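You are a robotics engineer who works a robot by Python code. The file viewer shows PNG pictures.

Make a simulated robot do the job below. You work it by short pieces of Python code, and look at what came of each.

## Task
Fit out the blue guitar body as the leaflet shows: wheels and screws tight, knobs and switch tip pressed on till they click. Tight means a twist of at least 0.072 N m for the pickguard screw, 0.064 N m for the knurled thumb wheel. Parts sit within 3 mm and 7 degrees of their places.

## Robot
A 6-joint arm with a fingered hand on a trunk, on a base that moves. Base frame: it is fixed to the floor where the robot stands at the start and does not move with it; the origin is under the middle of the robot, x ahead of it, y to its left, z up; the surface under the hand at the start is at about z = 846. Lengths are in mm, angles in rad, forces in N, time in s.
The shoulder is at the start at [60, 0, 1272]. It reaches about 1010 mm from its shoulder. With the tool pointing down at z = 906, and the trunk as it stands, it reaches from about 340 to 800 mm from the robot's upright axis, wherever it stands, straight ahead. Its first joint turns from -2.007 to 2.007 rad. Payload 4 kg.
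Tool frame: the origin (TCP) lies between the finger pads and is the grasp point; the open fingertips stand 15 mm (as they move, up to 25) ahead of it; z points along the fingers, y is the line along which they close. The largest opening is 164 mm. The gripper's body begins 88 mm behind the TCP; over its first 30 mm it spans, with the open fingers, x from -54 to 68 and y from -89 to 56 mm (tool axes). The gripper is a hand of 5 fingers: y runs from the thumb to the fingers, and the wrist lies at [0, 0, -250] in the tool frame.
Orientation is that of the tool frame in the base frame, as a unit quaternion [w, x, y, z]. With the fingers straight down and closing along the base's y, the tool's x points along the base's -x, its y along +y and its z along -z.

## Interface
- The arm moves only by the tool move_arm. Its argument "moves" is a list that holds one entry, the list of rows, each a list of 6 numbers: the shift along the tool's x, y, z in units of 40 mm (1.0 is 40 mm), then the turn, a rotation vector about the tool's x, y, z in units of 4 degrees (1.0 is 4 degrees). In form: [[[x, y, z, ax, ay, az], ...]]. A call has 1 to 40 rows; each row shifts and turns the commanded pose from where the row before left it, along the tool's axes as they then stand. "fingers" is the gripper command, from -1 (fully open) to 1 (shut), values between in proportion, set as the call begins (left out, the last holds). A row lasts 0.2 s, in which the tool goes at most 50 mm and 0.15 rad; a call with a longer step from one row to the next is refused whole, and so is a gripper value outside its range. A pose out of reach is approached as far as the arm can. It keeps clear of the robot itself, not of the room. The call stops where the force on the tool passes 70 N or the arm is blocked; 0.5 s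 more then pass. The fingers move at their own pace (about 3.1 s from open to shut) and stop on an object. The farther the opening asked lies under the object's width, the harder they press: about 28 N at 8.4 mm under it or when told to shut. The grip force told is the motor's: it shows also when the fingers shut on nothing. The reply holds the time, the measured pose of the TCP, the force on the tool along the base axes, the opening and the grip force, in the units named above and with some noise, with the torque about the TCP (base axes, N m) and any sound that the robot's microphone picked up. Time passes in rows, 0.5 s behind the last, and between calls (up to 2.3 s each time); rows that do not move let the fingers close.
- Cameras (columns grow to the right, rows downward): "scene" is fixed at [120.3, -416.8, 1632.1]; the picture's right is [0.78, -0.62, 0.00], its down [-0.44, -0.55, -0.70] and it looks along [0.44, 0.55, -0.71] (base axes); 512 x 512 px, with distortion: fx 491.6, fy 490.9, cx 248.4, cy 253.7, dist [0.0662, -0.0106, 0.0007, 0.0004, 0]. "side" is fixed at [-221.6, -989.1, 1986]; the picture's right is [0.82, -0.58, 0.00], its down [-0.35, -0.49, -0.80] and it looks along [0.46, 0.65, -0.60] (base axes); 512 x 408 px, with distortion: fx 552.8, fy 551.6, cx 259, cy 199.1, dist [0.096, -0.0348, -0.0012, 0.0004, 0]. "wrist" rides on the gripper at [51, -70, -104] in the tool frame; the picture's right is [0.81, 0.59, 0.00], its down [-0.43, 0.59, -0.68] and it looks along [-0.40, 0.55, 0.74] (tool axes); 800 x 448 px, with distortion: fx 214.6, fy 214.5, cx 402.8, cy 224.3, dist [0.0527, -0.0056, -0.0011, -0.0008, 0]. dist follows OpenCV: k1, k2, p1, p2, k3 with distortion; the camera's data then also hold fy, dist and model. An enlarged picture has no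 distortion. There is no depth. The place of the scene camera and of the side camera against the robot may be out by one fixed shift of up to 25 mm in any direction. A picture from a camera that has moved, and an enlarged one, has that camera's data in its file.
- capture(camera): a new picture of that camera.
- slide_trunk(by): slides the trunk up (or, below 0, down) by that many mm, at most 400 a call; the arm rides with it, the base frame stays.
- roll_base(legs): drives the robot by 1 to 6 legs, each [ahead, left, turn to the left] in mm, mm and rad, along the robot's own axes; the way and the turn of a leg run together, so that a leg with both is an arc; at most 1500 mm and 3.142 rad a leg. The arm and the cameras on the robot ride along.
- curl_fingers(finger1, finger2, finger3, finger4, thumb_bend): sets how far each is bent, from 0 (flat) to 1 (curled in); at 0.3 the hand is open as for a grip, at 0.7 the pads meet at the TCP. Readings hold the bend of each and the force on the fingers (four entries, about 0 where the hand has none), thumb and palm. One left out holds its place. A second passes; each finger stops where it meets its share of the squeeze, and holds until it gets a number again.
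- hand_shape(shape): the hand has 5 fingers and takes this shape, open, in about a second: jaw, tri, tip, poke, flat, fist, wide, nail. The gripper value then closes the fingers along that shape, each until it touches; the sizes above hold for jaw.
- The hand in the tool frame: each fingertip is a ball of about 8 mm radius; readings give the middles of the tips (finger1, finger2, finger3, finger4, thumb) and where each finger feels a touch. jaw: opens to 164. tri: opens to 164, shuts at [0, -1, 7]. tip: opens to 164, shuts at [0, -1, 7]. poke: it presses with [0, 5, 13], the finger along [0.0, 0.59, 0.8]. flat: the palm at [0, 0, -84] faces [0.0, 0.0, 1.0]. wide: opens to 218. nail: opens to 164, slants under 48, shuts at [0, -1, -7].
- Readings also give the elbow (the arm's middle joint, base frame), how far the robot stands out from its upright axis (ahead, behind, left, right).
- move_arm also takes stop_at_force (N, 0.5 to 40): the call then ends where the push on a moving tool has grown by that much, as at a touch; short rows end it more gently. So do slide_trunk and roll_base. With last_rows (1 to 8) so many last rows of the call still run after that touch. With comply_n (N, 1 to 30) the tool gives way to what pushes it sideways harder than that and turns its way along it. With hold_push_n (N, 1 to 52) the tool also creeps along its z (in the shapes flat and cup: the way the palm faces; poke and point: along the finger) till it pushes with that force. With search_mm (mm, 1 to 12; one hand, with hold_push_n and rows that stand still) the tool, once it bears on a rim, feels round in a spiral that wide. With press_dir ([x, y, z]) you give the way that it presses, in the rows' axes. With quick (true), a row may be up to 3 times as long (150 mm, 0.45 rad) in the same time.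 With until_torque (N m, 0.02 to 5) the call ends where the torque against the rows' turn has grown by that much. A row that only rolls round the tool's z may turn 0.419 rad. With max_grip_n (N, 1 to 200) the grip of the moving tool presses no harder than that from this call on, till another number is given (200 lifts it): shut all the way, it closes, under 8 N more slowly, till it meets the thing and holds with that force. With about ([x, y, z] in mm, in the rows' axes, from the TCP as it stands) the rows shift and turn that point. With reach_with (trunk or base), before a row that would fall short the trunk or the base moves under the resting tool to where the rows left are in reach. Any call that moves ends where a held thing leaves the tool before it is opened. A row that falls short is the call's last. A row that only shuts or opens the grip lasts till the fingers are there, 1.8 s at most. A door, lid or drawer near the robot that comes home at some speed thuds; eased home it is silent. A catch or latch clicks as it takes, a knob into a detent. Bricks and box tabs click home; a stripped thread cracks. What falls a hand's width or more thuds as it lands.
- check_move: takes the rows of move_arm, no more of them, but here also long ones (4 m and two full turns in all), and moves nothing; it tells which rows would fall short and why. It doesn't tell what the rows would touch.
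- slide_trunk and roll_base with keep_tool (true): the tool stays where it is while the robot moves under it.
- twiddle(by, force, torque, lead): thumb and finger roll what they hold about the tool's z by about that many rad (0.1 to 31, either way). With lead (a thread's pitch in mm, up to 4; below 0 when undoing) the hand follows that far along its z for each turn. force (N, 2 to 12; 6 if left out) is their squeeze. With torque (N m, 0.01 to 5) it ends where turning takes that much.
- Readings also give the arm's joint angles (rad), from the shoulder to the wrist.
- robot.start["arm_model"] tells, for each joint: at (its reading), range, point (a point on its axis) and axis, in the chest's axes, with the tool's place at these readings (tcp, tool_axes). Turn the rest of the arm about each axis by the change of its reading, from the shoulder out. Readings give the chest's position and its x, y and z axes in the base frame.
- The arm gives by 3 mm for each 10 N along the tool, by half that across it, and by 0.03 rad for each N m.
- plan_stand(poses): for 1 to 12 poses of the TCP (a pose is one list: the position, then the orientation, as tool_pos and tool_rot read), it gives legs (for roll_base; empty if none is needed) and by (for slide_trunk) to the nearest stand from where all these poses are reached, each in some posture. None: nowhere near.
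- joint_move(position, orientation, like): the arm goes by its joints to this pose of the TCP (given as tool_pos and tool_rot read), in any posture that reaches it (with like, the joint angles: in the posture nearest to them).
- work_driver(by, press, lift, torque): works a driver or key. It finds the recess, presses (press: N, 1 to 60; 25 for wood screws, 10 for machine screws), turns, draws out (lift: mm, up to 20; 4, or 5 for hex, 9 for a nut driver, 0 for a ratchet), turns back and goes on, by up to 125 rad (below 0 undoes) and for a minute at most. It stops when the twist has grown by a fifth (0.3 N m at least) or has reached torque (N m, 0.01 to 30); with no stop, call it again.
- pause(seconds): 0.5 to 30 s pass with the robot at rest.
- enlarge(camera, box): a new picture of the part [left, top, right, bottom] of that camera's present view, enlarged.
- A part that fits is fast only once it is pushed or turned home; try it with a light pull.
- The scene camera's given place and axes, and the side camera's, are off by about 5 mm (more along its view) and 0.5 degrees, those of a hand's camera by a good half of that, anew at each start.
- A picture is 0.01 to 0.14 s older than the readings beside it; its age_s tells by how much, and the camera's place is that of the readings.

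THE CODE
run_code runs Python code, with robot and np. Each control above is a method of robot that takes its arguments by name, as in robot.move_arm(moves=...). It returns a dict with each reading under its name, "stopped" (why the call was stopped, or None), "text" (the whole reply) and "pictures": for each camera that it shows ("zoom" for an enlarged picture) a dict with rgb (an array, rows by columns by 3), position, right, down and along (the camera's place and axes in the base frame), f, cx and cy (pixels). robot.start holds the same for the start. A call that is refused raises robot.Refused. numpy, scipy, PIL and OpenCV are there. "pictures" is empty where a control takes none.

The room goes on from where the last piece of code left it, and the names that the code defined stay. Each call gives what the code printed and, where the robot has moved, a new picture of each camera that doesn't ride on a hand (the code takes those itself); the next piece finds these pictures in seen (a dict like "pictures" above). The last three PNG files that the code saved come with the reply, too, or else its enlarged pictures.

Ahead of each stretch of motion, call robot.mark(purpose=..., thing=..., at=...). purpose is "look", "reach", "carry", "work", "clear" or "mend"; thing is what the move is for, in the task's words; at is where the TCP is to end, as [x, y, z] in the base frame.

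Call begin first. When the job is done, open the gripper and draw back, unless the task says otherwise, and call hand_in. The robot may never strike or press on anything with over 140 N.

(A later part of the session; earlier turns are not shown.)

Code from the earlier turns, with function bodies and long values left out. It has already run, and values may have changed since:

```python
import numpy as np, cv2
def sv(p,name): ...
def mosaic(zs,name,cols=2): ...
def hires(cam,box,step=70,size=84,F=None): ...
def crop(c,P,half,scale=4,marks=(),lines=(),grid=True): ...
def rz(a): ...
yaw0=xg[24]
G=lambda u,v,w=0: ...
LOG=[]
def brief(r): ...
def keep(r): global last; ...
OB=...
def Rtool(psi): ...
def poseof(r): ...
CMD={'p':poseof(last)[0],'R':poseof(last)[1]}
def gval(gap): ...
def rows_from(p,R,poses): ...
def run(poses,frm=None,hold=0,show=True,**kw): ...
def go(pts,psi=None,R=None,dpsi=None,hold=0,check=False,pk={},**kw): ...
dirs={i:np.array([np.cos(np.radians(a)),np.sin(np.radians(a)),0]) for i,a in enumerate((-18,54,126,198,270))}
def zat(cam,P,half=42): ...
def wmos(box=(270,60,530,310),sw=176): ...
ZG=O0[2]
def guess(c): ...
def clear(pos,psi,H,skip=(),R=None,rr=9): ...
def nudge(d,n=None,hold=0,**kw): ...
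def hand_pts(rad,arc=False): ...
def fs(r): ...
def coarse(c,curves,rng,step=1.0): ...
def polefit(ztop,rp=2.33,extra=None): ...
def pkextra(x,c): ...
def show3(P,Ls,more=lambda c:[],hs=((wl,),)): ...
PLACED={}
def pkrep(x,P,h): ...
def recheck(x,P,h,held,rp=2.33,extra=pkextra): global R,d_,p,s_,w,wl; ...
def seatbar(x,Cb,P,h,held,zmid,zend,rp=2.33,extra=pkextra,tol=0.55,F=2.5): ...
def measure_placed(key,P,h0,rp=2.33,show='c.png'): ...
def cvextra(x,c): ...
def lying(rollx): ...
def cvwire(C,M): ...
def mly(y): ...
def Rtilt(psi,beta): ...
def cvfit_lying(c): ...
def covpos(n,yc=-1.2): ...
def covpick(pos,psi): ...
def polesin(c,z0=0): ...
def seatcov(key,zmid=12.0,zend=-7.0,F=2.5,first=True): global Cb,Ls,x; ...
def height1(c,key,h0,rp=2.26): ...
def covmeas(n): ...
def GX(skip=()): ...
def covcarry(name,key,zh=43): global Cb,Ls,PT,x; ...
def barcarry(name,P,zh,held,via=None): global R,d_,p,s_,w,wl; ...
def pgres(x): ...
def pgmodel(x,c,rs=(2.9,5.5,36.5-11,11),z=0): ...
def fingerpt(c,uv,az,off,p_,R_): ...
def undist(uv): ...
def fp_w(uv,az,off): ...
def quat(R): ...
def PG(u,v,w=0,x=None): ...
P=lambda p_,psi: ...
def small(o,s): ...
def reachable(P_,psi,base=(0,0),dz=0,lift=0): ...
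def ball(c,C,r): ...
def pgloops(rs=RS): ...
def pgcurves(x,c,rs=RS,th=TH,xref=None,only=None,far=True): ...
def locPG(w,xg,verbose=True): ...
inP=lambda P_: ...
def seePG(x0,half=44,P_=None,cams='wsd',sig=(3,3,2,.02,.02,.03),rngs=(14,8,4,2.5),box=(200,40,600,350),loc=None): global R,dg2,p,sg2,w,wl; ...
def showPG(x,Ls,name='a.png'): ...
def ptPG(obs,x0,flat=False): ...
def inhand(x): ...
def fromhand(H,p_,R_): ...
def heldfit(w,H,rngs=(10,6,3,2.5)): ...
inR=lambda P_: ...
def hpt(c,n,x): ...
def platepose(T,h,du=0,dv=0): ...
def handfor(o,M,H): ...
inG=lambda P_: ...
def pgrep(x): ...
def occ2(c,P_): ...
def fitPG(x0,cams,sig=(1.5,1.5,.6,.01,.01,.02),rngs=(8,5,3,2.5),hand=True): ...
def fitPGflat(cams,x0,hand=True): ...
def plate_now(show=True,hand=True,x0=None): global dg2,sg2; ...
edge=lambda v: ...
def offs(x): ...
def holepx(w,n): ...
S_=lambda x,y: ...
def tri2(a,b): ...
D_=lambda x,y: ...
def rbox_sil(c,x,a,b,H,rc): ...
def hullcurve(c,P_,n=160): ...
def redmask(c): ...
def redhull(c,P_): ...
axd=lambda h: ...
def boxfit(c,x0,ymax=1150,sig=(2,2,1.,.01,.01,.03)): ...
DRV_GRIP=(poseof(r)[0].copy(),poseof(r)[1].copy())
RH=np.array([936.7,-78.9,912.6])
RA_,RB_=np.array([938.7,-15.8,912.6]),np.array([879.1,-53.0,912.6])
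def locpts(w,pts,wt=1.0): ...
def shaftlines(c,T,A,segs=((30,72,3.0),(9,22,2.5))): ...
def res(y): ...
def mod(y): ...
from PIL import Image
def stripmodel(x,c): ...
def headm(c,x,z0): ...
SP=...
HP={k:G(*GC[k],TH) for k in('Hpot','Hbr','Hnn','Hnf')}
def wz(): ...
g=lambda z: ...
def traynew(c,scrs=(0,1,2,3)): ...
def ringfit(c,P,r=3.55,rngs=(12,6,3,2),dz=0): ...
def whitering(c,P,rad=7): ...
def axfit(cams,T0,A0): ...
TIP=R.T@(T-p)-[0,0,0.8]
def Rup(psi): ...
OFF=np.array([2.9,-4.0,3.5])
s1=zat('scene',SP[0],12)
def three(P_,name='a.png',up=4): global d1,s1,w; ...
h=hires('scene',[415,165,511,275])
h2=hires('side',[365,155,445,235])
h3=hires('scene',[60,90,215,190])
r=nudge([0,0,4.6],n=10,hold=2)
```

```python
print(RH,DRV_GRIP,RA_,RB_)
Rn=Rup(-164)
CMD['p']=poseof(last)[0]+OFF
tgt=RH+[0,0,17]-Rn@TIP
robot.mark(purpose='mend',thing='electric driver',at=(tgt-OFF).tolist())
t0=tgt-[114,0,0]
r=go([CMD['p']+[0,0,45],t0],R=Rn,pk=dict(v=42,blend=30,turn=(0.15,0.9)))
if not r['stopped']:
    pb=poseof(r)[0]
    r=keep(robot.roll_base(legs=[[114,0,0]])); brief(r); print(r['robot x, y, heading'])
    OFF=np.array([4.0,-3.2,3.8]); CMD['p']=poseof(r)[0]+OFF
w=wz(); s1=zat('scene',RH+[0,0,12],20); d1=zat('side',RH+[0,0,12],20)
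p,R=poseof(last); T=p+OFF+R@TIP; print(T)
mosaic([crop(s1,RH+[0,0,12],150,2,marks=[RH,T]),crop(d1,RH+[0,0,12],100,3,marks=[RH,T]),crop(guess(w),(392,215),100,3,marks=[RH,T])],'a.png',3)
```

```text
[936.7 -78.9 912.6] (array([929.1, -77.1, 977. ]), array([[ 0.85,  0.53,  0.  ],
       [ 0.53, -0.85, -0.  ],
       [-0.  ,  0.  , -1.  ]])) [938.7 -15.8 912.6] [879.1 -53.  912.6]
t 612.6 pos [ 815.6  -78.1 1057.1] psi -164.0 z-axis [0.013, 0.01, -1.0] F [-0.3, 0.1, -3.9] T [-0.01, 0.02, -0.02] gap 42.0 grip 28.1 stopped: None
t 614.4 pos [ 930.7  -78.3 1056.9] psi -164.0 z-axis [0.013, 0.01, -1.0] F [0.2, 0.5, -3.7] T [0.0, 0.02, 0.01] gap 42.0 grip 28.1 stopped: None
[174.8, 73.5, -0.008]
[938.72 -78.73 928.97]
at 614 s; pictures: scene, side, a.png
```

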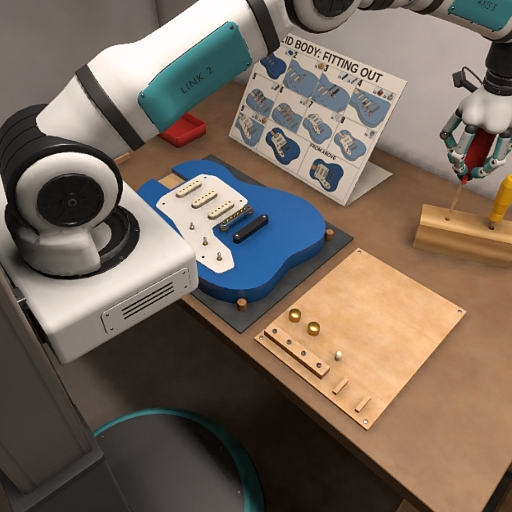

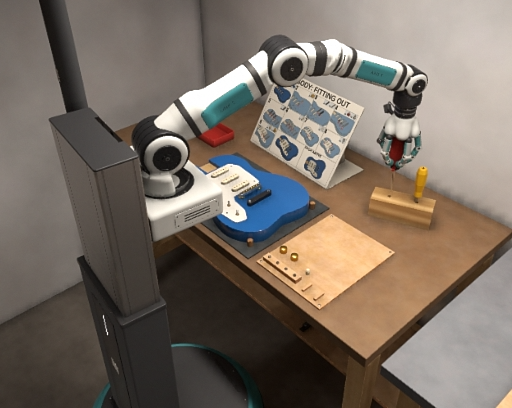

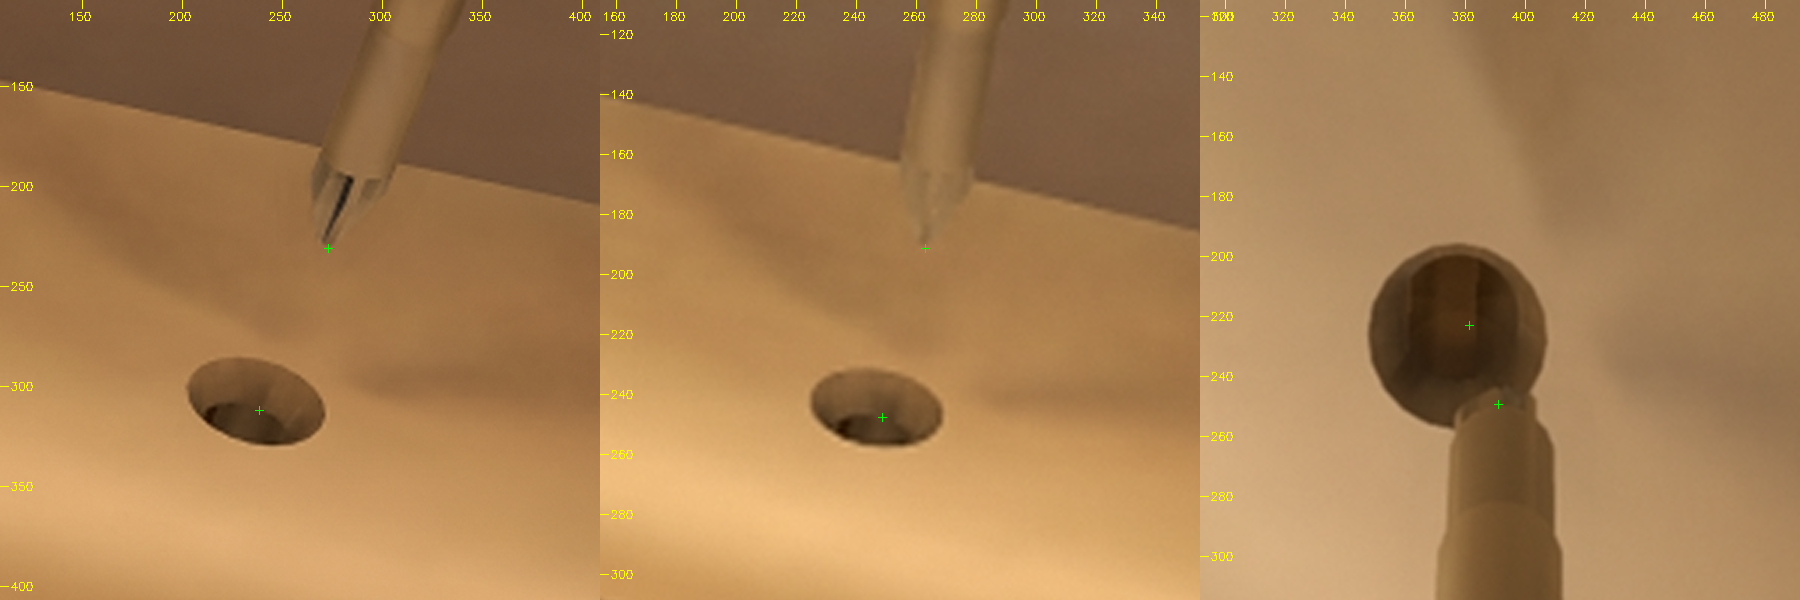

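```python
Rk=CMD['R']; q=CMD['p']+[-2.4,-0.2,0]
r=run([(q-[0,0,d],Rk) for d in (3,8,13,18,23,28,33,38,43,48,53,58,63,68,72,75,77,79,80.5)],hold=2,stop_at_force=6); print(r.get('mean force'),r.get('sound')); fs(r)
mosaic([zat('scene',RH+[0,0,40],40),zat('side',RH+[0,0,40],40)],'a.png')
```

```text
t 618.8 pos [928.5 -78.5 977.5] psi -164.0 z-axis [0.01, 0.012, -1.0] F [-0.6, 1.2, -1.4] T [0.05, 0.11, 0.03] gap 41.8 grip 27.9 stopped: None
[-1.09, 1.07, -2.03] None
   bend [0.6, 0.61, 0.63, 0.63, 0.6] forces [29.8, 23.2, 20.1, 21.9, 26.4, 6.0] tips [[27.9, -7.9, 5.5], [13.9, 23.2, 5.0], [-18.9, 16.7, 4.8], [-22.7, -6.1, 4.6], [-0.1, -26.3, 5.6]] touch [[24.0, -7.3, 6.0], [13.2, 18.9, 5.0], [-13.9, 15.9, 5.2], [-18.7, -7.2, 5.4], [0.5, -21.5, 4.8]]
at 619 s; pictures: scene, side, a.png
```

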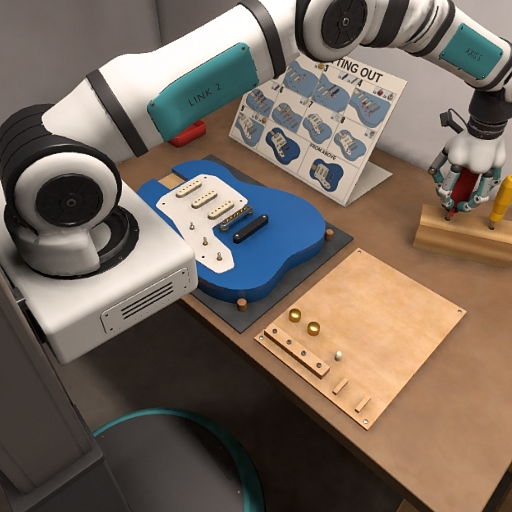

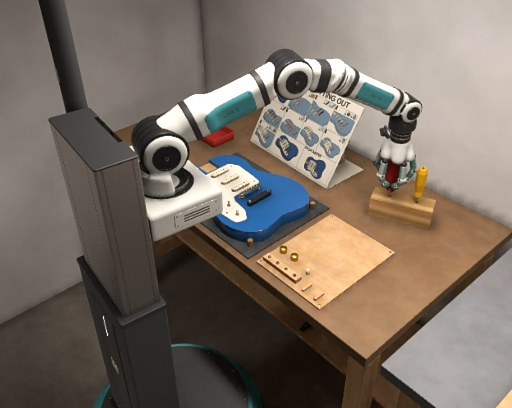

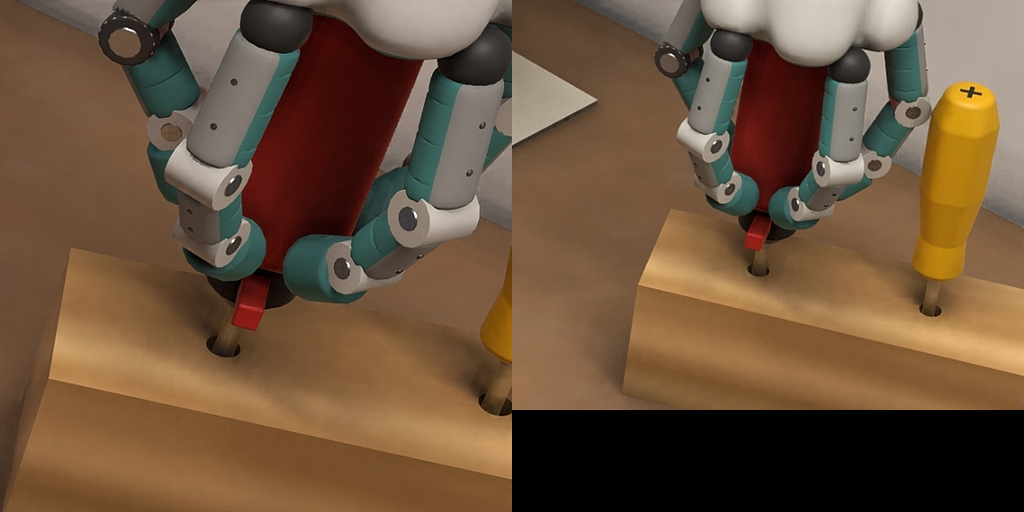

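```python
print(len(LOG),type(LOG[0]))
for r_ in LOG[:48]:
    try: print(r_['t'],r_['shape'],r_['tool_pos'],'gap',r_['finger_gap'],'F',r_['wrist_force'][2],'b',r_['bend'],'ff',r_['finger forces'],'tips',r_['fingertips'],r_.get('touch'))
    except Exception as e: print(e)
```

```text
.9, 8.7, 0.1, 13.6, 0.0] tips [[89.9, -29.0, 5.1], [8.9, 12.8, 4.8], [-10.0, 12.6, 5.3], [-91.3, -29.2, 4.4], [0.0, -15.4, 5.1]] [None, [4.9, 7.5, 5.3], [-6.3, 9.1, 5.2], None, [-0.5, -9.7, 5.3]]
85.6 tip [560.3, 210.9, 907.8] gap 29.0 F -0.1 b [0.0, 0.64, 0.64, 0.12, 0.63] ff [0.1, 0.1, 0.0, 0.0, 0.0, 0.1] tips [[112.6, -36.9, -10.7], [13.2, 16.8, 6.6], [-13.7, 17.0, 6.2], [-104.6, -34.0, -4.3], [0.3, -22.4, 5.7]] None
87.1 tip [560.5, 212.2, 907.9] gap 19.5 F 0.5 b [0.15, 0.66, 0.66, 0.17, 0.65] ff [0.0, 5.3, 4.1, 0.1, 7.5, 0.0] tips [[103.5, -33.6, -1.8], [8.3, 13.3, 5.3], [-9.2, 12.4, 6.3], [-99.9, -33.3, -0.6], [-0.1, -17.0, 6.1]] [None, [5.7, 7.8, 6.1], [-6.7, 7.9, 5.8], None, [-1.1, -11.2, 5.7]]
88.5 tip [560.9, 212.1, 907.9] gap 19.6 F 0.5 b [0.27, 0.67, 0.66, 0.26, 0.65] ff [0.0, 3.9, 5.0, 0.0, 7.4, 0.0] tips [[88.8, -27.7, 4.3], [8.3, 13.3, 5.3], [-9.6, 13.2, 6.4], [-89.9, -28.5, 4.2], [-0.1, -17.0, 6.1]] [None, [5.5, 7.7, 6.0], [-5.6, 8.7, 6.3], None, [-0.7, -10.1, 5.0]]
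91.0 tip [561.7, 211.8, 907.6] gap 28.6 F 0.2 b [0.0, 0.64, 0.64, 0.0, 0.63] ff [0.0, 0.1, 0.1, 0.0, 0.1, 0.1] tips [[112.1, -36.8, -10.7], [13.0, 17.7, 5.8], [-12.1, 16.7, 6.6], [-112.8, -36.9, -11.0], [0.4, -20.9, 5.6]] None
92.7 tip [561.4, 211.8, 907.3] gap 19.9 F -0.2 b [0.19, 0.66, 0.66, 0.19, 0.65] ff [0.0, 3.9, 4.7, 0.0, 8.3, 0.0] tips [[98.7, -32.1, 1.0], [8.9, 12.9, 6.0], [-9.0, 12.9, 6.0], [-97.9, -32.2, 0.7], [-0.7, -16.5, 6.0]] [None, [6.6, 7.6, 7.1], [-5.9, 8.3, 5.9], None, [0.1, -11.4, 5.6]]
94.4 tip [560.3, 212.1, 907.2] gap 19.5 F 0.4 b [0.27, 0.67, 0.66, 0.27, 0.65] ff [0.1, 3.1, 5.8, 0.1, 7.7, 0.0] tips [[89.1, -28.5, 5.3], [9.0, 11.7, 5.8], [-10.1, 13.0, 5.7], [-89.6, -29.1, 4.7], [-0.7, -16.5, 6.0]] [None, [5.7, 6.8, 6.3], [-5.7, 9.0, 5.0], None, [-1.1, -10.7, 5.8]]
96.9 tip [559.5, 212.6, 907.3] gap 27.9 F -0.3 b [0.0, 0.63, 0.63, 0.0, 0.63] ff [0.1, 0.0, 0.1, 0.0, 0.0, 0.1] tips [[112.6, -35.5, -10.8], [13.0, 16.4, 6.1], [-13.2, 17.3, 7.4], [-112.9, -35.6, -11.8], [0.7, -20.7, 6.2]] None
98.6 tip [559.3, 212.1, 907.2] gap 18.6 F -0.1 b [0.2, 0.66, 0.66, 0.2, 0.65] ff [0.1, 4.2, 4.4, 0.0, 7.7, 0.0] tips [[96.1, -31.6, 1.4], [8.8, 13.5, 6.1], [-9.2, 13.2, 5.7], [-97.8, -31.5, 0.1], [-0.5, -17.2, 6.4]] [None, [6.9, 7.8, 5.7], [-7.2, 8.2, 5.6], None, [0.0, -12.7, 7.1]]
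100.1 tip [561.6, 212.6, 907.7] gap 19.2 F 0.0 b [0.27, 0.67, 0.66, 0.26, 0.65] ff [0.0, 3.2, 5.0, 0.0, 6.8, 0.0] tips [[88.9, -29.4, 4.9], [8.6, 12.7, 4.8], [-9.0, 13.3, 6.6], [-89.9, -28.7, 5.8], [-0.5, -17.2, 6.4]] [None, [4.8, 7.3, 6.0], [-6.6, 7.9, 6.1], None, [-0.6, -10.8, 5.6]]
102.6 tip [561.7, 212.4, 908.0] gap 26.5 F 0.1 b [0.0, 0.64, 0.64, 0.0, 0.64] ff [0.0, 0.0, 0.0, 0.1, 0.0, 0.0] tips [[111.8, -35.5, -11.5], [11.4, 16.9, 6.3], [-13.3, 16.7, 7.6], [-112.9, -37.1, -10.0], [-0.3, -20.5, 7.1]] None
104.3 tip [561.2, 212.4, 907.7] gap 17.1 F 0.1 b [0.2, 0.66, 0.66, 0.18, 0.66] ff [0.0, 3.9, 4.8, 0.0, 9.7, 0.0] tips [[96.9, -32.1, 1.0], [8.9, 14.4, 5.6], [-8.8, 13.0, 6.4], [-99.4, -31.8, -0.2], [-0.2, -17.4, 6.8]] [None, [6.4, 8.1, 5.8], [-7.0, 7.2, 7.1], None, [0.1, -10.9, 7.2]]
105.9 tip [561.4, 212.9, 907.8] gap 17.4 F -0.4 b [0.27, 0.67, 0.66, 0.2, 0.66] ff [0.0, 2.8, 5.7, 0.0, 7.9, 0.0] tips [[88.7, -29.2, 4.8], [9.2, 12.6, 5.7], [-9.8, 12.7, 7.0], [-96.1, -30.4, 1.6], [0.0, -16.5, 6.0]] [None, [5.9, 7.0, 6.1], [-7.1, 9.0, 7.6], None, [-0.7, -10.7, 5.7]]
108.4 tip [561.8, 212.6, 907.5] gap 26.8 F 1.5 b [0.0, 0.64, 0.63, 0.0, 0.63] ff [0.0, 0.0, 0.0, 0.0, 0.0, 0.1] tips [[113.3, -37.1, -10.7], [12.1, 16.9, 5.5], [-12.2, 18.0, 7.1], [-110.5, -36.4, -9.0], [-0.6, -22.9, 7.2]] None
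110.1 tip [561.9, 212.5, 907.3] gap 18.5 F -0.5 b [0.2, 0.66, 0.67, 0.19, 0.65] ff [0.1, 3.0, 2.2, 0.0, 5.3, 0.0] tips [[97.4, -30.8, 1.3], [9.0, 13.8, 5.7], [-9.2, 13.0, 6.2], [-98.1, -32.7, 1.0], [0.6, -17.1, 7.2]] [None, [7.7, 7.8, 5.1], [-6.1, 6.8, 6.4], None, [2.2, -12.0, 6.3]]
112.1 tip [561.2, 212.9, 907.9] gap 18.0 F -0.4 b [0.27, 0.67, 0.66, 0.27, 0.66] ff [0.0, 4.4, 5.0, 0.0, 8.3, 0.0] tips [[89.5, -29.0, 5.6], [10.8, 10.7, 5.3], [-7.5, 14.2, 6.2], [-89.1, -29.3, 5.2], [-0.4, -15.9, 6.1]] [None, [6.1, 8.4, 7.3], [-4.9, 10.1, 7.4], None, [0.8, -11.0, 7.3]]
113.8 tip [561.4, 212.8, 907.7] gap 34.2 F -0.4 b [0.0, 0.62, 0.62, 0.08, 0.62] ff [0.0, 0.1, 0.1, 0.0, 0.1, 0.1] tips [[110.8, -36.0, -8.8], [13.4, 20.3, 6.1], [-13.7, 19.2, 5.9], [-109.1, -35.0, -6.8], [0.2, -24.6, 7.1]] None
116.9 tip [593.5, -56.0, 931.2] gap 34.2 F 1.4 b [0.0, 0.62, 0.62, 0.0, 0.62] ff [0.0, 0.1, 0.1, 0.0, 0.0, 0.0] tips [[112.9, -37.2, -10.9], [13.4, 20.3, 6.1], [-13.7, 19.2, 5.9], [-111.1, -36.7, -8.3], [0.2, -24.6, 7.1]] None
117.8 nail [593.4, -55.8, 931.4] gap 156.5 F -0.2 b [0.0, 0.31, 0.31, 0.0, 0.32] ff [0.0, 0.0, 0.0, 0.1, 0.1, 0.0] tips [[112.9, -37.2, -10.9], [51.7, 71.3, 7.1], [-51.6, 70.0, 6.7], [-111.1, -36.7, -8.3], [0.9, -88.1, 7.1]] None
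121.0 nail [592.8, -57.3, 902.3] gap 34.2 F -0.5 b [0.0, 0.7, 0.69, 0.0, 0.54] ff [0.1, 0.1, 0.0, 0.0, 0.0, 0.1] tips [[112.9, -37.2, -10.9], [13.0, 17.4, -8.0], [-13.4, 17.8, -7.8], [-110.1, -36.3, -8.5], [0.2, -26.9, -8.0]] None
123.4 nail [592.9, -58.5, 854.1] gap 31.9 F -0.1 b [0.0, 0.68, 0.68, 0.0, 0.56] ff [0.0, 0.0, 0.0, 0.1, 0.0, 0.0] tips [[111.9, -36.3, -10.4], [14.4, 18.1, -7.8], [-13.8, 20.0, -7.0], [-111.8, -35.7, -10.0], [-0.7, -24.3, -8.3]] None
125.0 nail [591.1, -59.3, 846.2] gap 32.1 F 0.7 b [0.0, 0.68, 0.68, 0.0, 0.56] ff [0.1, 0.1, 0.4, 0.1, 0.1, 0.1] tips [[111.9, -36.3, -10.4], [14.4, 18.1, -7.8], [-13.8, 20.0, -7.0], [-112.8, -37.4, -9.7], [-0.7, -24.3, -8.3]] None
127.2 nail [593.0, -57.8, 848.5] gap 15.6 F 4.7 b [0.14, 0.72, 0.72, 0.12, 0.6] ff [3.3, 2.9, 1.6, 2.9, 4.2, 0.0] tips [[101.6, -33.5, -1.5], [8.9, 12.2, -7.5], [-9.6, 11.6, -7.5], [-105.2, -36.1, -4.3], [0.6, -15.6, -6.7]] [[101.9, -33.0, 3.8], [7.4, 8.9, -1.2], [-7.7, 5.7, -0.9], [-102.2, -30.2, -4.0], [1.7, -10.9, -1.0]]
128.9 nail [591.2, -59.4, 887.3] gap 15.6 F -0.5 b [0.18, 0.72, 0.72, 0.15, 0.6] ff [0.0, 2.8, 1.6, 0.0, 4.1, 0.1] tips [[98.0, -32.3, 1.4], [8.9, 12.2, -7.5], [-9.6, 11.6, -7.5], [-102.2, -34.8, -1.4], [0.6, -15.6, -6.7]] [None, [6.8, 8.2, -0.7], [-8.0, 6.3, -0.9], None, [1.9, -11.4, -0.7]]
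133.0 nail [631.2, 220.2, 926.1] gap 15.5 F 0.1 b [0.12, 0.72, 0.72, 0.16, 0.6] ff [0.0, 2.8, 0.9, 0.0, 3.7, 0.0] tips [[104.8, -33.8, -4.1], [9.3, 12.8, -6.9], [-9.6, 11.6, -7.5], [-99.9, -31.8, 0.4], [0.6, -15.6, -6.7]] [None, [7.3, 9.1, -0.3], [-7.9, 5.6, -1.2], None, [1.7, -11.4, -0.6]]
133.9 nail [634.0, 219.4, 917.0] gap 15.5 F -0.3 b [0.12, 0.72, 0.72, 0.15, 0.6] ff [0.1, 2.5, 1.3, 0.0, 3.1, 0.0] tips [[104.8, -33.8, -4.1], [9.3, 12.8, -6.9], [-9.6, 11.6, -7.5], [-100.4, -33.0, -1.0], [0.6, -15.6, -6.7]] [None, [7.1, 9.5, -0.1], [-8.5, 6.1, -1.4], None, [2.0, -10.5, -0.6]]
136.1 nail [633.7, 220.6, 902.9] gap 15.3 F -2.0 b [0.12, 0.72, 0.72, 0.15, 0.6] ff [0.0, 1.7, 0.8, 0.0, 3.2, 0.1] tips [[104.8, -33.8, -4.1], [9.1, 12.3, -7.0], [-9.6, 11.6, -7.5], [-102.3, -32.7, -0.8], [0.6, -15.6, -6.7]] [None, [5.9, 9.6, -0.2], [-3.4, 9.5, -0.9], None, [2.8, -11.1, -0.2]]
137.9 nail [633.5, 219.8, 903.0] gap 31.8 F -0.2 b [0.06, 0.67, 0.67, 0.0, 0.56] ff [0.0, 0.0, 0.0, 0.0, 0.2, 0.1] tips [[109.4, -35.2, -8.4], [14.2, 19.4, -7.3], [-14.7, 20.8, -6.9], [-112.9, -36.5, -11.5], [-0.3, -23.8, -6.4]] None
139.8 nail [633.2, 219.4, 937.3] gap 31.9 F -1.0 b [0.06, 0.67, 0.67, 0.0, 0.56] ff [0.1, 0.0, 0.1, 0.1, 0.0, 0.0] tips [[109.4, -35.2, -8.4], [14.2, 19.4, -7.3], [-14.7, 20.8, -6.9], [-113.0, -36.3, -11.5], [-0.3, -23.8, -6.4]] None
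140.7 tip [635.3, 220.2, 936.1] gap 156.1 F -0.2 b [0.05, 0.31, 0.31, 0.0, 0.32] ff [0.0, 0.0, 0.0, 0.0, 0.0, 0.1] tips [[109.4, -35.2, -8.4], [52.0, 71.1, 6.8], [-51.9, 71.4, 6.9], [-113.0, -36.3, -11.5], [0.8, -87.5, 7.0]] None
143.6 tip [635.4, 220.3, 936.2] gap 30.6 F -0.7 b [0.05, 0.64, 0.64, 0.0, 0.62] ff [0.0, 0.1, 0.0, 0.0, 0.0, 0.0] tips [[110.3, -35.6, -8.3], [13.3, 17.0, 5.6], [-12.8, 17.1, 5.9], [-112.4, -36.9, -9.7], [0.9, -24.4, 6.0]] None
at 619 s; pictures: none, as the robot has not moved
```

```python
for r_ in LOG:
    if r_.get('shape')=='nail' and not (117<r_['t']<140): print(r_['t'],r_['tool_pos'],'gap',r_['finger_gap'],'F',r_['wrist_force'][2],'b',r_['bend'],'ff',r_['finger forces'],'tips',r_['fingertips'],r_.get('touch'))
print()
for r_ in LOG[:22]:
    print(r_['t'],r_['shape'],r_['tool_pos'],'gap',r_['finger_gap'],'F',r_['wrist_force'][2],'b',r_['bend'],'ff',r_['finger forces'])
import glob,os
fl=sorted(glob.glob('/workdir/runs/start0/*.png')); print(len(fl),fl[:3],fl[-3:])
```

```text
0.9 tip [504.7, 126.4, 1163.2] gap 163.7 F 0.6 b [0.0, 0.3, 0.3, 0.0, 0.23] ff [0.0, 0.0, 0.0, 0.1, 0.1, 0.0]
4.9 tip [507.4, -192.8, 905.2] gap 31.6 F -0.1 b [0.0, 0.63, 0.63, 0.0, 0.62] ff [0.0, 0.1, 0.1, 0.0, 0.0, 0.0]
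6.9 tip [505.8, -189.3, 865.4] gap 31.6 F 0.6 b [0.0, 0.63, 0.63, 0.0, 0.62] ff [0.0, 0.0, 0.1, 0.0, 0.1, 0.1]
9.0 tip [505.7, -188.7, 865.3] gap 17.0 F -0.4 b [0.23, 0.66, 0.67, 0.23, 0.66] ff [0.0, 4.5, 2.8, 0.0, 6.5, 0.0]
14.2 tip [560.5, 211.6, 938.3] gap 17.6 F -0.7 b [0.27, 0.66, 0.67, 0.27, 0.66] ff [0.0, 6.7, 2.5, 0.1, 8.3, 0.0]
16.9 tip [560.7, 210.5, 909.6] gap 16.4 F -0.5 b [0.27, 0.66, 0.66, 0.27, 0.66] ff [0.0, 6.1, 2.2, 0.1, 7.8, 0.1]
18.0 tip [560.9, 210.6, 909.4] gap 16.5 F 1.1 b [0.27, 0.66, 0.66, 0.27, 0.66] ff [0.0, 5.7, 2.4, 0.0, 8.5, 0.0]
61.5 tip [560.6, 208.3, 920.2] gap 0.2 F 0.5 b [0.26, 0.67, 0.69, 0.28, 0.7] ff [0.0, 6.4, 7.0, 0.1, 8.5, 0.0]
62.6 tip [561.0, 212.2, 920.0] gap 33.7 F 0.2 b [0.0, 0.62, 0.62, 0.0, 0.62] ff [0.0, 0.0, 0.0, 0.0, 0.0, 0.0]
65.3 tip [560.0, 213.7, 907.9] gap 28.9 F -0.7 b [0.0, 0.63, 0.63, 0.0, 0.63] ff [0.0, 0.0, 0.0, 0.0, 0.1, 0.0]
66.2 tip [560.3, 212.4, 908.9] gap 19.1 F 0.1 b [0.08, 0.66, 0.67, 0.02, 0.66] ff [0.1, 3.3, 3.1, 0.1, 6.7, 0.1]
67.7 tip [560.5, 212.4, 908.2] gap 18.7 F 0.5 b [0.27, 0.66, 0.67, 0.28, 0.66] ff [0.0, 5.9, 6.7, 0.0, 11.1, 0.1]
70.1 tip [560.8, 211.3, 908.5] gap 28.3 F 0.1 b [0.0, 0.64, 0.64, 0.0, 0.63] ff [0.0, 0.0, 0.1, 0.0, 0.0, 0.0]
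72.7 tip [559.6, 210.0, 912.8] gap 21.1 F 7.6 b [0.24, 0.7, 0.7, 0.27, 0.66] ff [0.0, 9.4, 12.6, 0.0, 18.4, 0.1]
75.6 tip [561.8, 211.9, 909.4] gap 28.3 F -1.0 b [0.0, 0.63, 0.63, 0.0, 0.63] ff [0.0, 0.1, 0.1, 0.1, 0.0, 0.1]
77.9 tip [560.6, 211.0, 911.6] gap 21.7 F 8.2 b [0.26, 0.7, 0.7, 0.18, 0.66] ff [0.1, 11.0, 14.0, 0.0, 20.6, 0.1]
81.0 tip [560.1, 212.1, 908.1] gap 26.8 F 0.6 b [0.0, 0.63, 0.63, 0.0, 0.64] ff [0.1, 0.1, 0.0, 0.1, 0.1, 0.0]
83.3 tip [559.9, 212.0, 907.6] gap 21.2 F -0.3 b [0.27, 0.67, 0.67, 0.26, 0.65] ff [0.0, 7.9, 8.7, 0.1, 13.6, 0.0]
85.6 tip [560.3, 210.9, 907.8] gap 29.0 F -0.1 b [0.0, 0.64, 0.64, 0.12, 0.63] ff [0.1, 0.1, 0.0, 0.0, 0.0, 0.1]
87.1 tip [560.5, 212.2, 907.9] gap 19.5 F 0.5 b [0.15, 0.66, 0.66, 0.17, 0.65] ff [0.0, 5.3, 4.1, 0.1, 7.5, 0.0]
88.5 tip [560.9, 212.1, 907.9] gap 19.6 F 0.5 b [0.27, 0.67, 0.66, 0.26, 0.65] ff [0.0, 3.9, 5.0, 0.0, 7.4, 0.0]
91.0 tip [561.7, 211.8, 907.6] gap 28.6 F 0.2 b [0.0, 0.64, 0.64, 0.0, 0.63] ff [0.0, 0.1, 0.1, 0.0, 0.1, 0.1]
3 ['/workdir/runs/start0/a.png', '/workdir/runs/start0/b.png', '/workdir/runs/start0/c.png'] ['/workdir/runs/start0/a.png', '/workdir/runs/start0/b.png', '/workdir/runs/start0/c.png']
at 619 s; pictures: none, as the robot has not moved
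```

```python
DRV2=dict(read=poseof(last),p=CMD['p'].copy(),R=CMD['R'].copy(),base=last['robot x, y, heading'])
q=CMD['p'].copy()
print(robot.check_move(moves=[rows_from(q,CMD['R'],[(q+[0,0,118],Rtool(-160))])])['text'].split('\n')[0])
robot.mark(purpose='clear',thing='electric driver',at=(q-OFF+[0,0,118]).tolist())
r=run([],hold=2,fingers=gval(62)); fs(r)
mosaic([zat('scene',RH+[0,0,70],50),zat('side',RH+[0,0,70],50)],'a.png')
sv(robot.capture(camera='wrist')['pictures']['wrist'],'b.png')
print({k:(len(v),v.min(0).round().tolist(),v.max(0).round().tolist()) for k,v in OB.items()})
```

```text
every row is in reach
t 620.5 pos [928.8 -79.1 978.7] psi -164.0 z-axis [0.013, 0.01, -1.0] F [0.3, -0.4, 2.3] T [0.0, -0.02, -0.04] gap 61.6 grip 0.2 stopped: None
   bend [0.55, 0.55, 0.55, 0.55, 0.55] forces [0.0, 0.0, 0.0, 0.0, 0.1, 1.8] tips [[38.2, -11.8, 6.9], [23.1, 32.0, 5.9], [-22.0, 31.0, 7.2], [-36.2, -11.3, 6.8], [0.4, -37.8, 7.0]] touch None
{'body': (26748, [450.0, 41.0, 894.0], [768.0, 467.0, 894.0]), 'strip': (3132, [477.0, -161.0, 865.0], [515.0, -26.0, 865.0]), 'restB': (216, [490.0, -196.0, 859.0], [524.0, -188.0, 859.0]), 'restA': (235, [495.0, -241.0, 859.0], [529.0, -232.0, 859.0]), 'tip': (726, [538.0, -157.0, 853.0], [550.0, -145.0, 868.0]), 'knob1': (2406, [534.0, -48.0, 854.0], [556.0, -26.0, 869.0]), 'knob2': (2406, [540.0, -92.0, 854.0], [562.0, -70.0, 869.0]), 'screw1': (68, [485.0, -47.0, 867.0], [494.0, -38.0, 867.0]), 'screw2': (68, [489.0, -81.0, 867.0], [498.0, -72.0, 867.0]), 'screw3': (68, [494.0, -115.0, 867.0], [503.0, -106.0, 867.0]), 'screw4': (68, [498.0, -148.0, 867.0], [507.0, -139.0, 867.0]), 'studN': (288, [560.0, 161.0, 897.0], [567.0, 168.0, 912.0]), 'studF': (288, [642.0, 171.0, 897.0], [649.0, 178.0, 912.0]), 'postN': (152, [560.0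, 206.0, 896.0], [564.0, 210.0, 917.0]), 'postF': (152, [634.0, 215.0, 896.0], [638.0, 219.0, 917.0]), 'd1': (261, [473.0, 36.0, 870.0], [491.0, 54.0, 870.0]), 'd2': (261, [744.0, 69.0, 870.0], [762.0, 87.0, 870.0]), 'd3': (261, [458.0, 292.0, 870.0], [476.0, 310.0, 870.0]), 'leaflet': (6300, [836.0, 134.0, 848.0], [947.0, 559.0, 1100.0]), 'driver': (13583, [904.0, -110.0, 932.0], [966.0, -48.0, 1070.0]), 'rack': (26680, [891.0, -201.0, 847.0], [1029.0, -29.0, 913.0]), 'wheelN': (401, [552.0, 198.0, 905.0], [574.0, 220.0, 905.0]), 'wheelF': (401, [625.0, 207.0, 905.0], [647.0, 229.0, 905.0]), 'tailG': (9700, [554.0, 155.0, 895.0], [655.0, 184.0, 907.0]), 'bridgeG': (6355, [556.0, 202.0, 906.0], [643.0, 225.0, 918.0]), 'switchG': (324, [507.0, 250.0, 896.0], [516.0, 259.0, 914.0]), 'pot1G': (352, [502.0, 194.0, 895.0], [511.0, 203.0, 914.0]), 'pot2G': (352, [498.0, 140.0, 895.0], [507.0, 149.0, 914.0])}
at 620 s; pictures: scene, side, a.png, b.png
```

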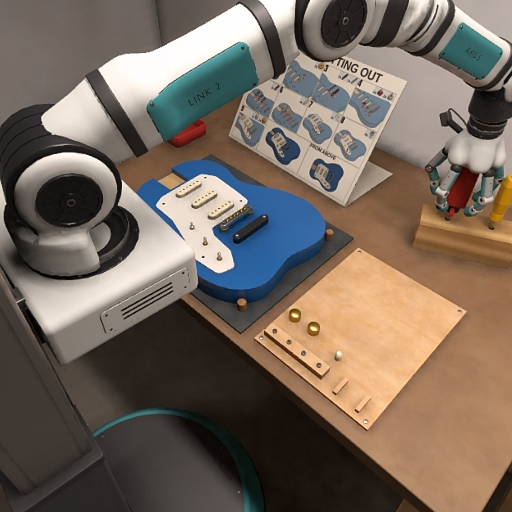

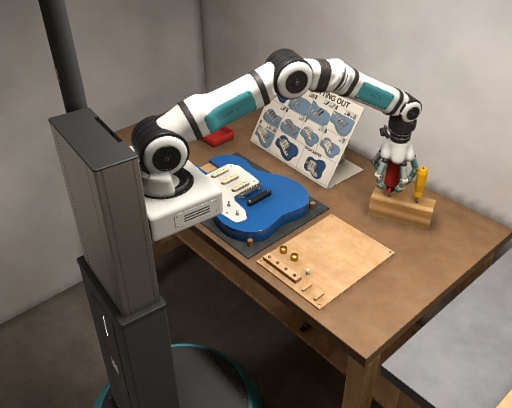

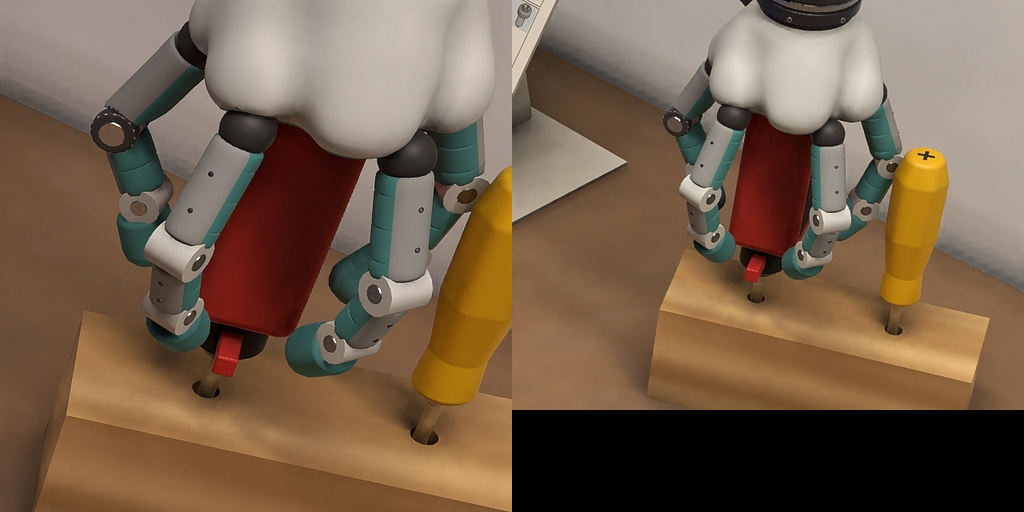

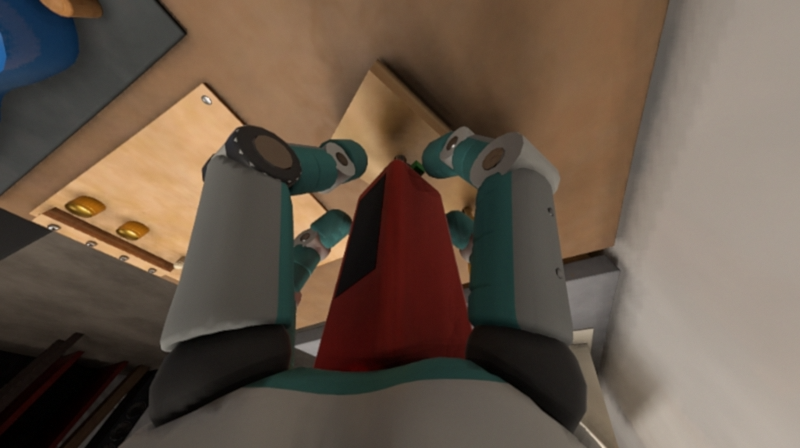

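```python
q=CMD['p'].copy()
r=go([q+[0,0,118]],-164,pk=dict(v=25,acc=6))
mosaic([zat('scene',RH+[0,0,110],60),zat('side',RH+[0,0,110],60)],'a.png'); fs(r)
```

```text
t 622.5 pos [ 927.9  -76.5 1094.8] psi -164.0 z-axis [0.004, -0.001, -1.0] F [0.3, 0.9, -0.2] T [-0.01, -0.02, 0.01] gap 61.5 grip 0.1 stopped: None
   bend [0.55, 0.55, 0.55, 0.55, 0.55] forces [0.0, 0.0, 0.0, 0.0, 0.1, 0.1] tips [[38.2, -11.8, 6.9], [23.1, 32.0, 5.9], [-22.5, 32.1, 7.0], [-36.2, -11.3, 6.8], [0.4, -37.8, 7.0]] touch None
at 623 s; pictures: scene, side, a.png
```

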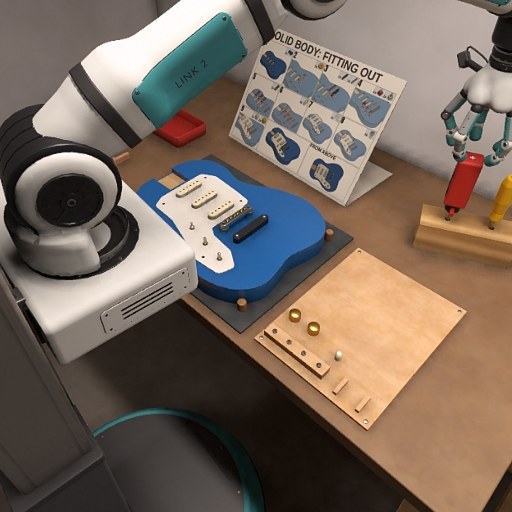

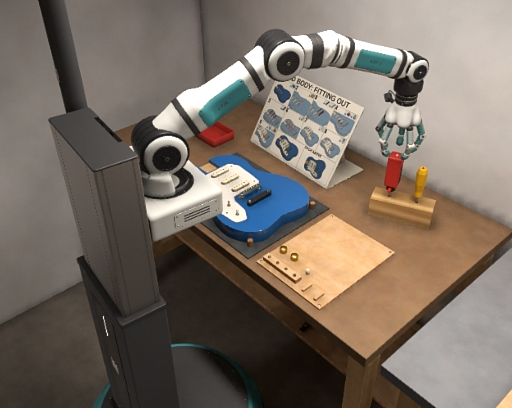

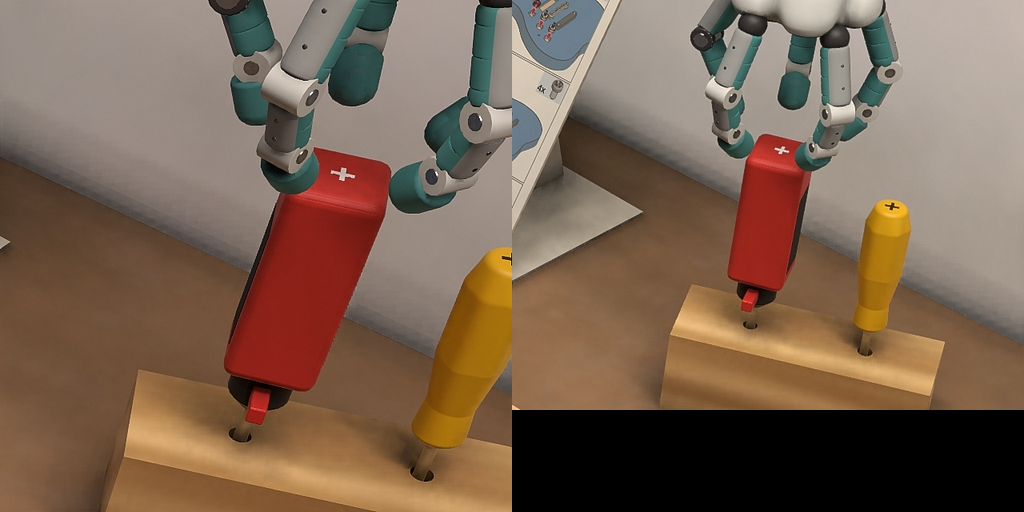

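```python
print(PLACED)
def boxpts(C,yaw,hu,hv,z0,z1,st=2.0):
    u,v=np.meshgrid(np.arange(-hu,hu+.1,st),np.arange(-hv,hv+.1,st)); P_=np.stack([u.ravel(),v.ravel(),0*u.ravel()],1)@rz(yaw).T+np.r_[C[:2],z1]; return P_
for k,v in(('covB',0),('covM',54.04),('covN',108.12)): OB[k]=boxpts(G(0,v),yaw0,41,11,ZG,ZG+12.7)
OB['plate']=boxpts(G(-30,10),yaw0,105,140,0,ZG+2.5,3)
def nail_pts(rad,arc=False):
    P_=[]
    for i in(1,2,4):
        d=dirs[i]; T=d*rad+[0,0,-7.5]; J=T+d*21.5+[0,0,-8]; M=d*(rad*0.38+52)+[0,0,-47]; K=d*52+[0,0,-90]
        P_+=list(np.linspace(T,J,7))+list(np.linspace(J,M,7))+list(np.linspace(M,K,4))
    return np.array(P_),hand_pts(20,arc)[1]
for i in range(4):
    print('screw',i+1,[(ps,)+tuple(clear(np.r_[SP[i][:2],865.3],ps,nail_pts(15,True),skip=['strip']+['screw%d'%(j+1) for j in range(i+1)])) for ps in(-190,-175,-165,-150,-135)])
for k,P_ in HP.items():
    print(k)
    for ps in(-175,-150,-135,-127,-115,-100,-85,-70): print('   ',ps,clear(P_+[0,0,5],ps,nail_pts(15),skip=['plate','body']))
```

```text
{'b': (array([592.89, 260.98, 906.64,  -0.  ,  -0.  ,   0.12]), 2.26), 'm': (array([587.01, 314.25, 906.35,  -0.  ,   0.01,   0.12]), 2.26), 'n': (array([580.94, 367.7 , 906.51,  -0.  ,   0.  ,   0.12]), 2.26)}
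screw 1 [(-190, (3.1, 'screw2'), (12.1, 'knob1')), (-175, (7.7, 'screw2'), (17.9, 'knob1')), (-165, (6.7, 'screw2'), (23.9, 'body')), (-150, (2.5, 'screw2'), (-1.6, 'body')), (-135, (1.1, 'screw2'), (-8.3, 'body'))]
screw 2 [(-190, (3.1, 'screw3'), (13.7, 'knob2')), (-175, (7.7, 'screw3'), (10.4, 'knob1')), (-165, (6.8, 'screw3'), (4.4, 'knob1')), (-150, (2.6, 'screw3'), (7.1, 'knob1')), (-135, (1.1, 'screw3'), (11.9, 'body'))]
screw 3 [(-190, (3.2, 'screw4'), (17.8, 'knob2')), (-175, (7.9, 'screw4'), (8.2, 'knob2')), (-165, (6.8, 'screw4'), (8.3, 'knob2')), (-150, (2.6, 'screw4'), (-5.6, 'knob1')), (-135, (1.1, 'screw4'), (-8.5, 'knob1'))]
screw 4 [(-190, (15.2, 'restB'), (32.5, 'tip')), (-175, (16.1, 'tip'), (23.4, 'knob2')), (-165, (11.6, 'tip'), (9.0, 'knob2')), (-150, (5.6, 'tip'), (-7.8, 'knob2')), (-135, (3.2, 'tip'), (-6.3, 'knob1'))]
Hpot
    -175 [(-7.3, 'pot2G'), (-8.6, 'bridgeG')]
    -150 [(2.3, 'pot2G'), (-3.1, 'covB')]
    -135 [(5.8, 'pot2G'), (11.4, 'covB')]
    -127 [(1.7, 'pot2G'), (10.0, 'switchG')]
    -115 [(-4.8, 'pot2G'), (19.6, 'switchG')]
    -100 [(-7.3, 'pot2G'), (33.3, 'd3')]
    -85 [(-5.7, 'pot1G'), (38.0, 'd1')]
    -70 [(-5.0, 'pot1G'), (33.1, 'd1')]
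Hbr
    -175 [(-4.2, 'bridgeG'), (8.9, 'covM')]
    -150 [(-3.7, 'bridgeG'), (11.5, 'covB')]
    -135 [(-3.8, 'covB'), (-2.8, 'bridgeG')]
    -127 [(-4.9, 'covB'), (-2.2, 'bridgeG')]
    -115 [(-5.7, 'covB'), (-3.7, 'tailG')]
    -100 [(-6.5, 'covB'), (-3.3, 'tailG')]
    -85 [(-6.6, 'covB'), (-3.1, 'covN')]
    -70 [(-6.6, 'covB'), (-2.5, 'covN')]
Hnn
    -175 [(9.7, 'covN'), (17.3, 'covN')]
    -150 [(0.5, 'covN'), (99, '')]
    -135 [(-0.8, 'covN'), (99, '')]
    -127 [(-1.1, 'covN'), (99, '')]
    -115 [(-1.1, 'covN'), (46.6, 'd3')]
    -100 [(-0.3, 'covN'), (44.9, 'switchG')]
    -85 [(2.3, 'covN'), (17.4, 'switchG')]
    -70 [(-0.4, 'covN'), (-4.8, 'switchG')]
Hnf
    -175 [(-2.2, 'covN'), (29.2, 'covN')]
    -150 [(5.4, 'covN'), (8.2, 'covN')]
    -135 [(3.9, 'covN'), (7.1, 'covM')]
    -127 [(1.8, 'covN'), (-2.0, 'covM')]
    -115 [(-1.2, 'covN'), (-2.6, 'covM')]
    -100 [(-4.6, 'covN'), (1.3, 'covB')]
    -85 [(-5.3, 'covN'), (-3.2, 'covB')]
    -70 [(-5.3, 'covN'), (1.0, 'covB')]
at 623 s; pictures: none, as the robot has not moved
```

```python
SP[0]=np.array([489.3,-43.2,868.9])
tgt=np.r_[SP[0][:2],890]
OFFB=np.array([3.0,-3.7,3.8])
robot.mark(purpose='reach',thing='pickguard screw',at=(np.r_[SP[0][:2],865.3]-OFFB).tolist())
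r=keep(robot.roll_base(legs=[[-112,0,0]])); brief(r); print(r['robot x, y, heading'])
OFF=OFFB.copy(); CMD['p']=poseof(r)[0]+OFF
if not r['stopped']:
    r=keep(robot.hand_shape(shape='nail')); brief(r)
    r=go([tgt+[25,0,75],tgt],-175,fingers=gval(16),max_grip_n=5,hold=2,pk=dict(v=32,blend=60)); fs(r)
w=wmos((270,60,530,300)); c=guess(w)
s_=zat('scene',SP[0]+[0,0,25],30); d_=zat('side',SP[0]+[0,0,25],30)
Image.fromarray(crop(c,(c['rgb'].shape[1]//2,c['rgb'].shape[0]//2),(560,520),0.9,marks=SP,lines=traynew(c))).save('a.png'); mosaic([s_,d_],'b.png')
```

```text
t 624.1 pos [ 815.2  -76.9 1095.5] psi -164.0 z-axis [0.006, -0.001, -1.0] F [0.1, -0.5, 0.3] T [0.02, -0.03, 0.0] gap 61.5 grip 0.0 stopped: None
[62.7, 69.8, -0.004]
t 625.0 pos [ 816.3  -76.9 1095.3] psi -164.0 z-axis [0.004, -0.001, -1.0] F [0.3, 0.5, -0.8] T [0.01, 0.01, -0.02] gap 158.1 grip 0.1 stopped: None
t 628.9 pos [487.9 -41.1 885. ] psi -174.8 z-axis [0.006, 0.0, -1.0] F [0.3, 0.3, -0.7] T [0.0, -0.03, -0.03] gap 15.9 grip 0.1 stopped: None
   bend [0.08, 0.72, 0.72, 0.0, 0.6] forces [0.0, 0.0, 0.0, 0.1, 0.0, 0.0] tips [[108.5, -36.2, -7.4], [9.4, 13.8, -7.7], [-9.3, 12.7, -8.3], [-111.2, -36.4, -8.9], [-0.4, -16.0, -7.5]] touch None
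at 629 s; pictures: scene, side, a.png, b.png
```

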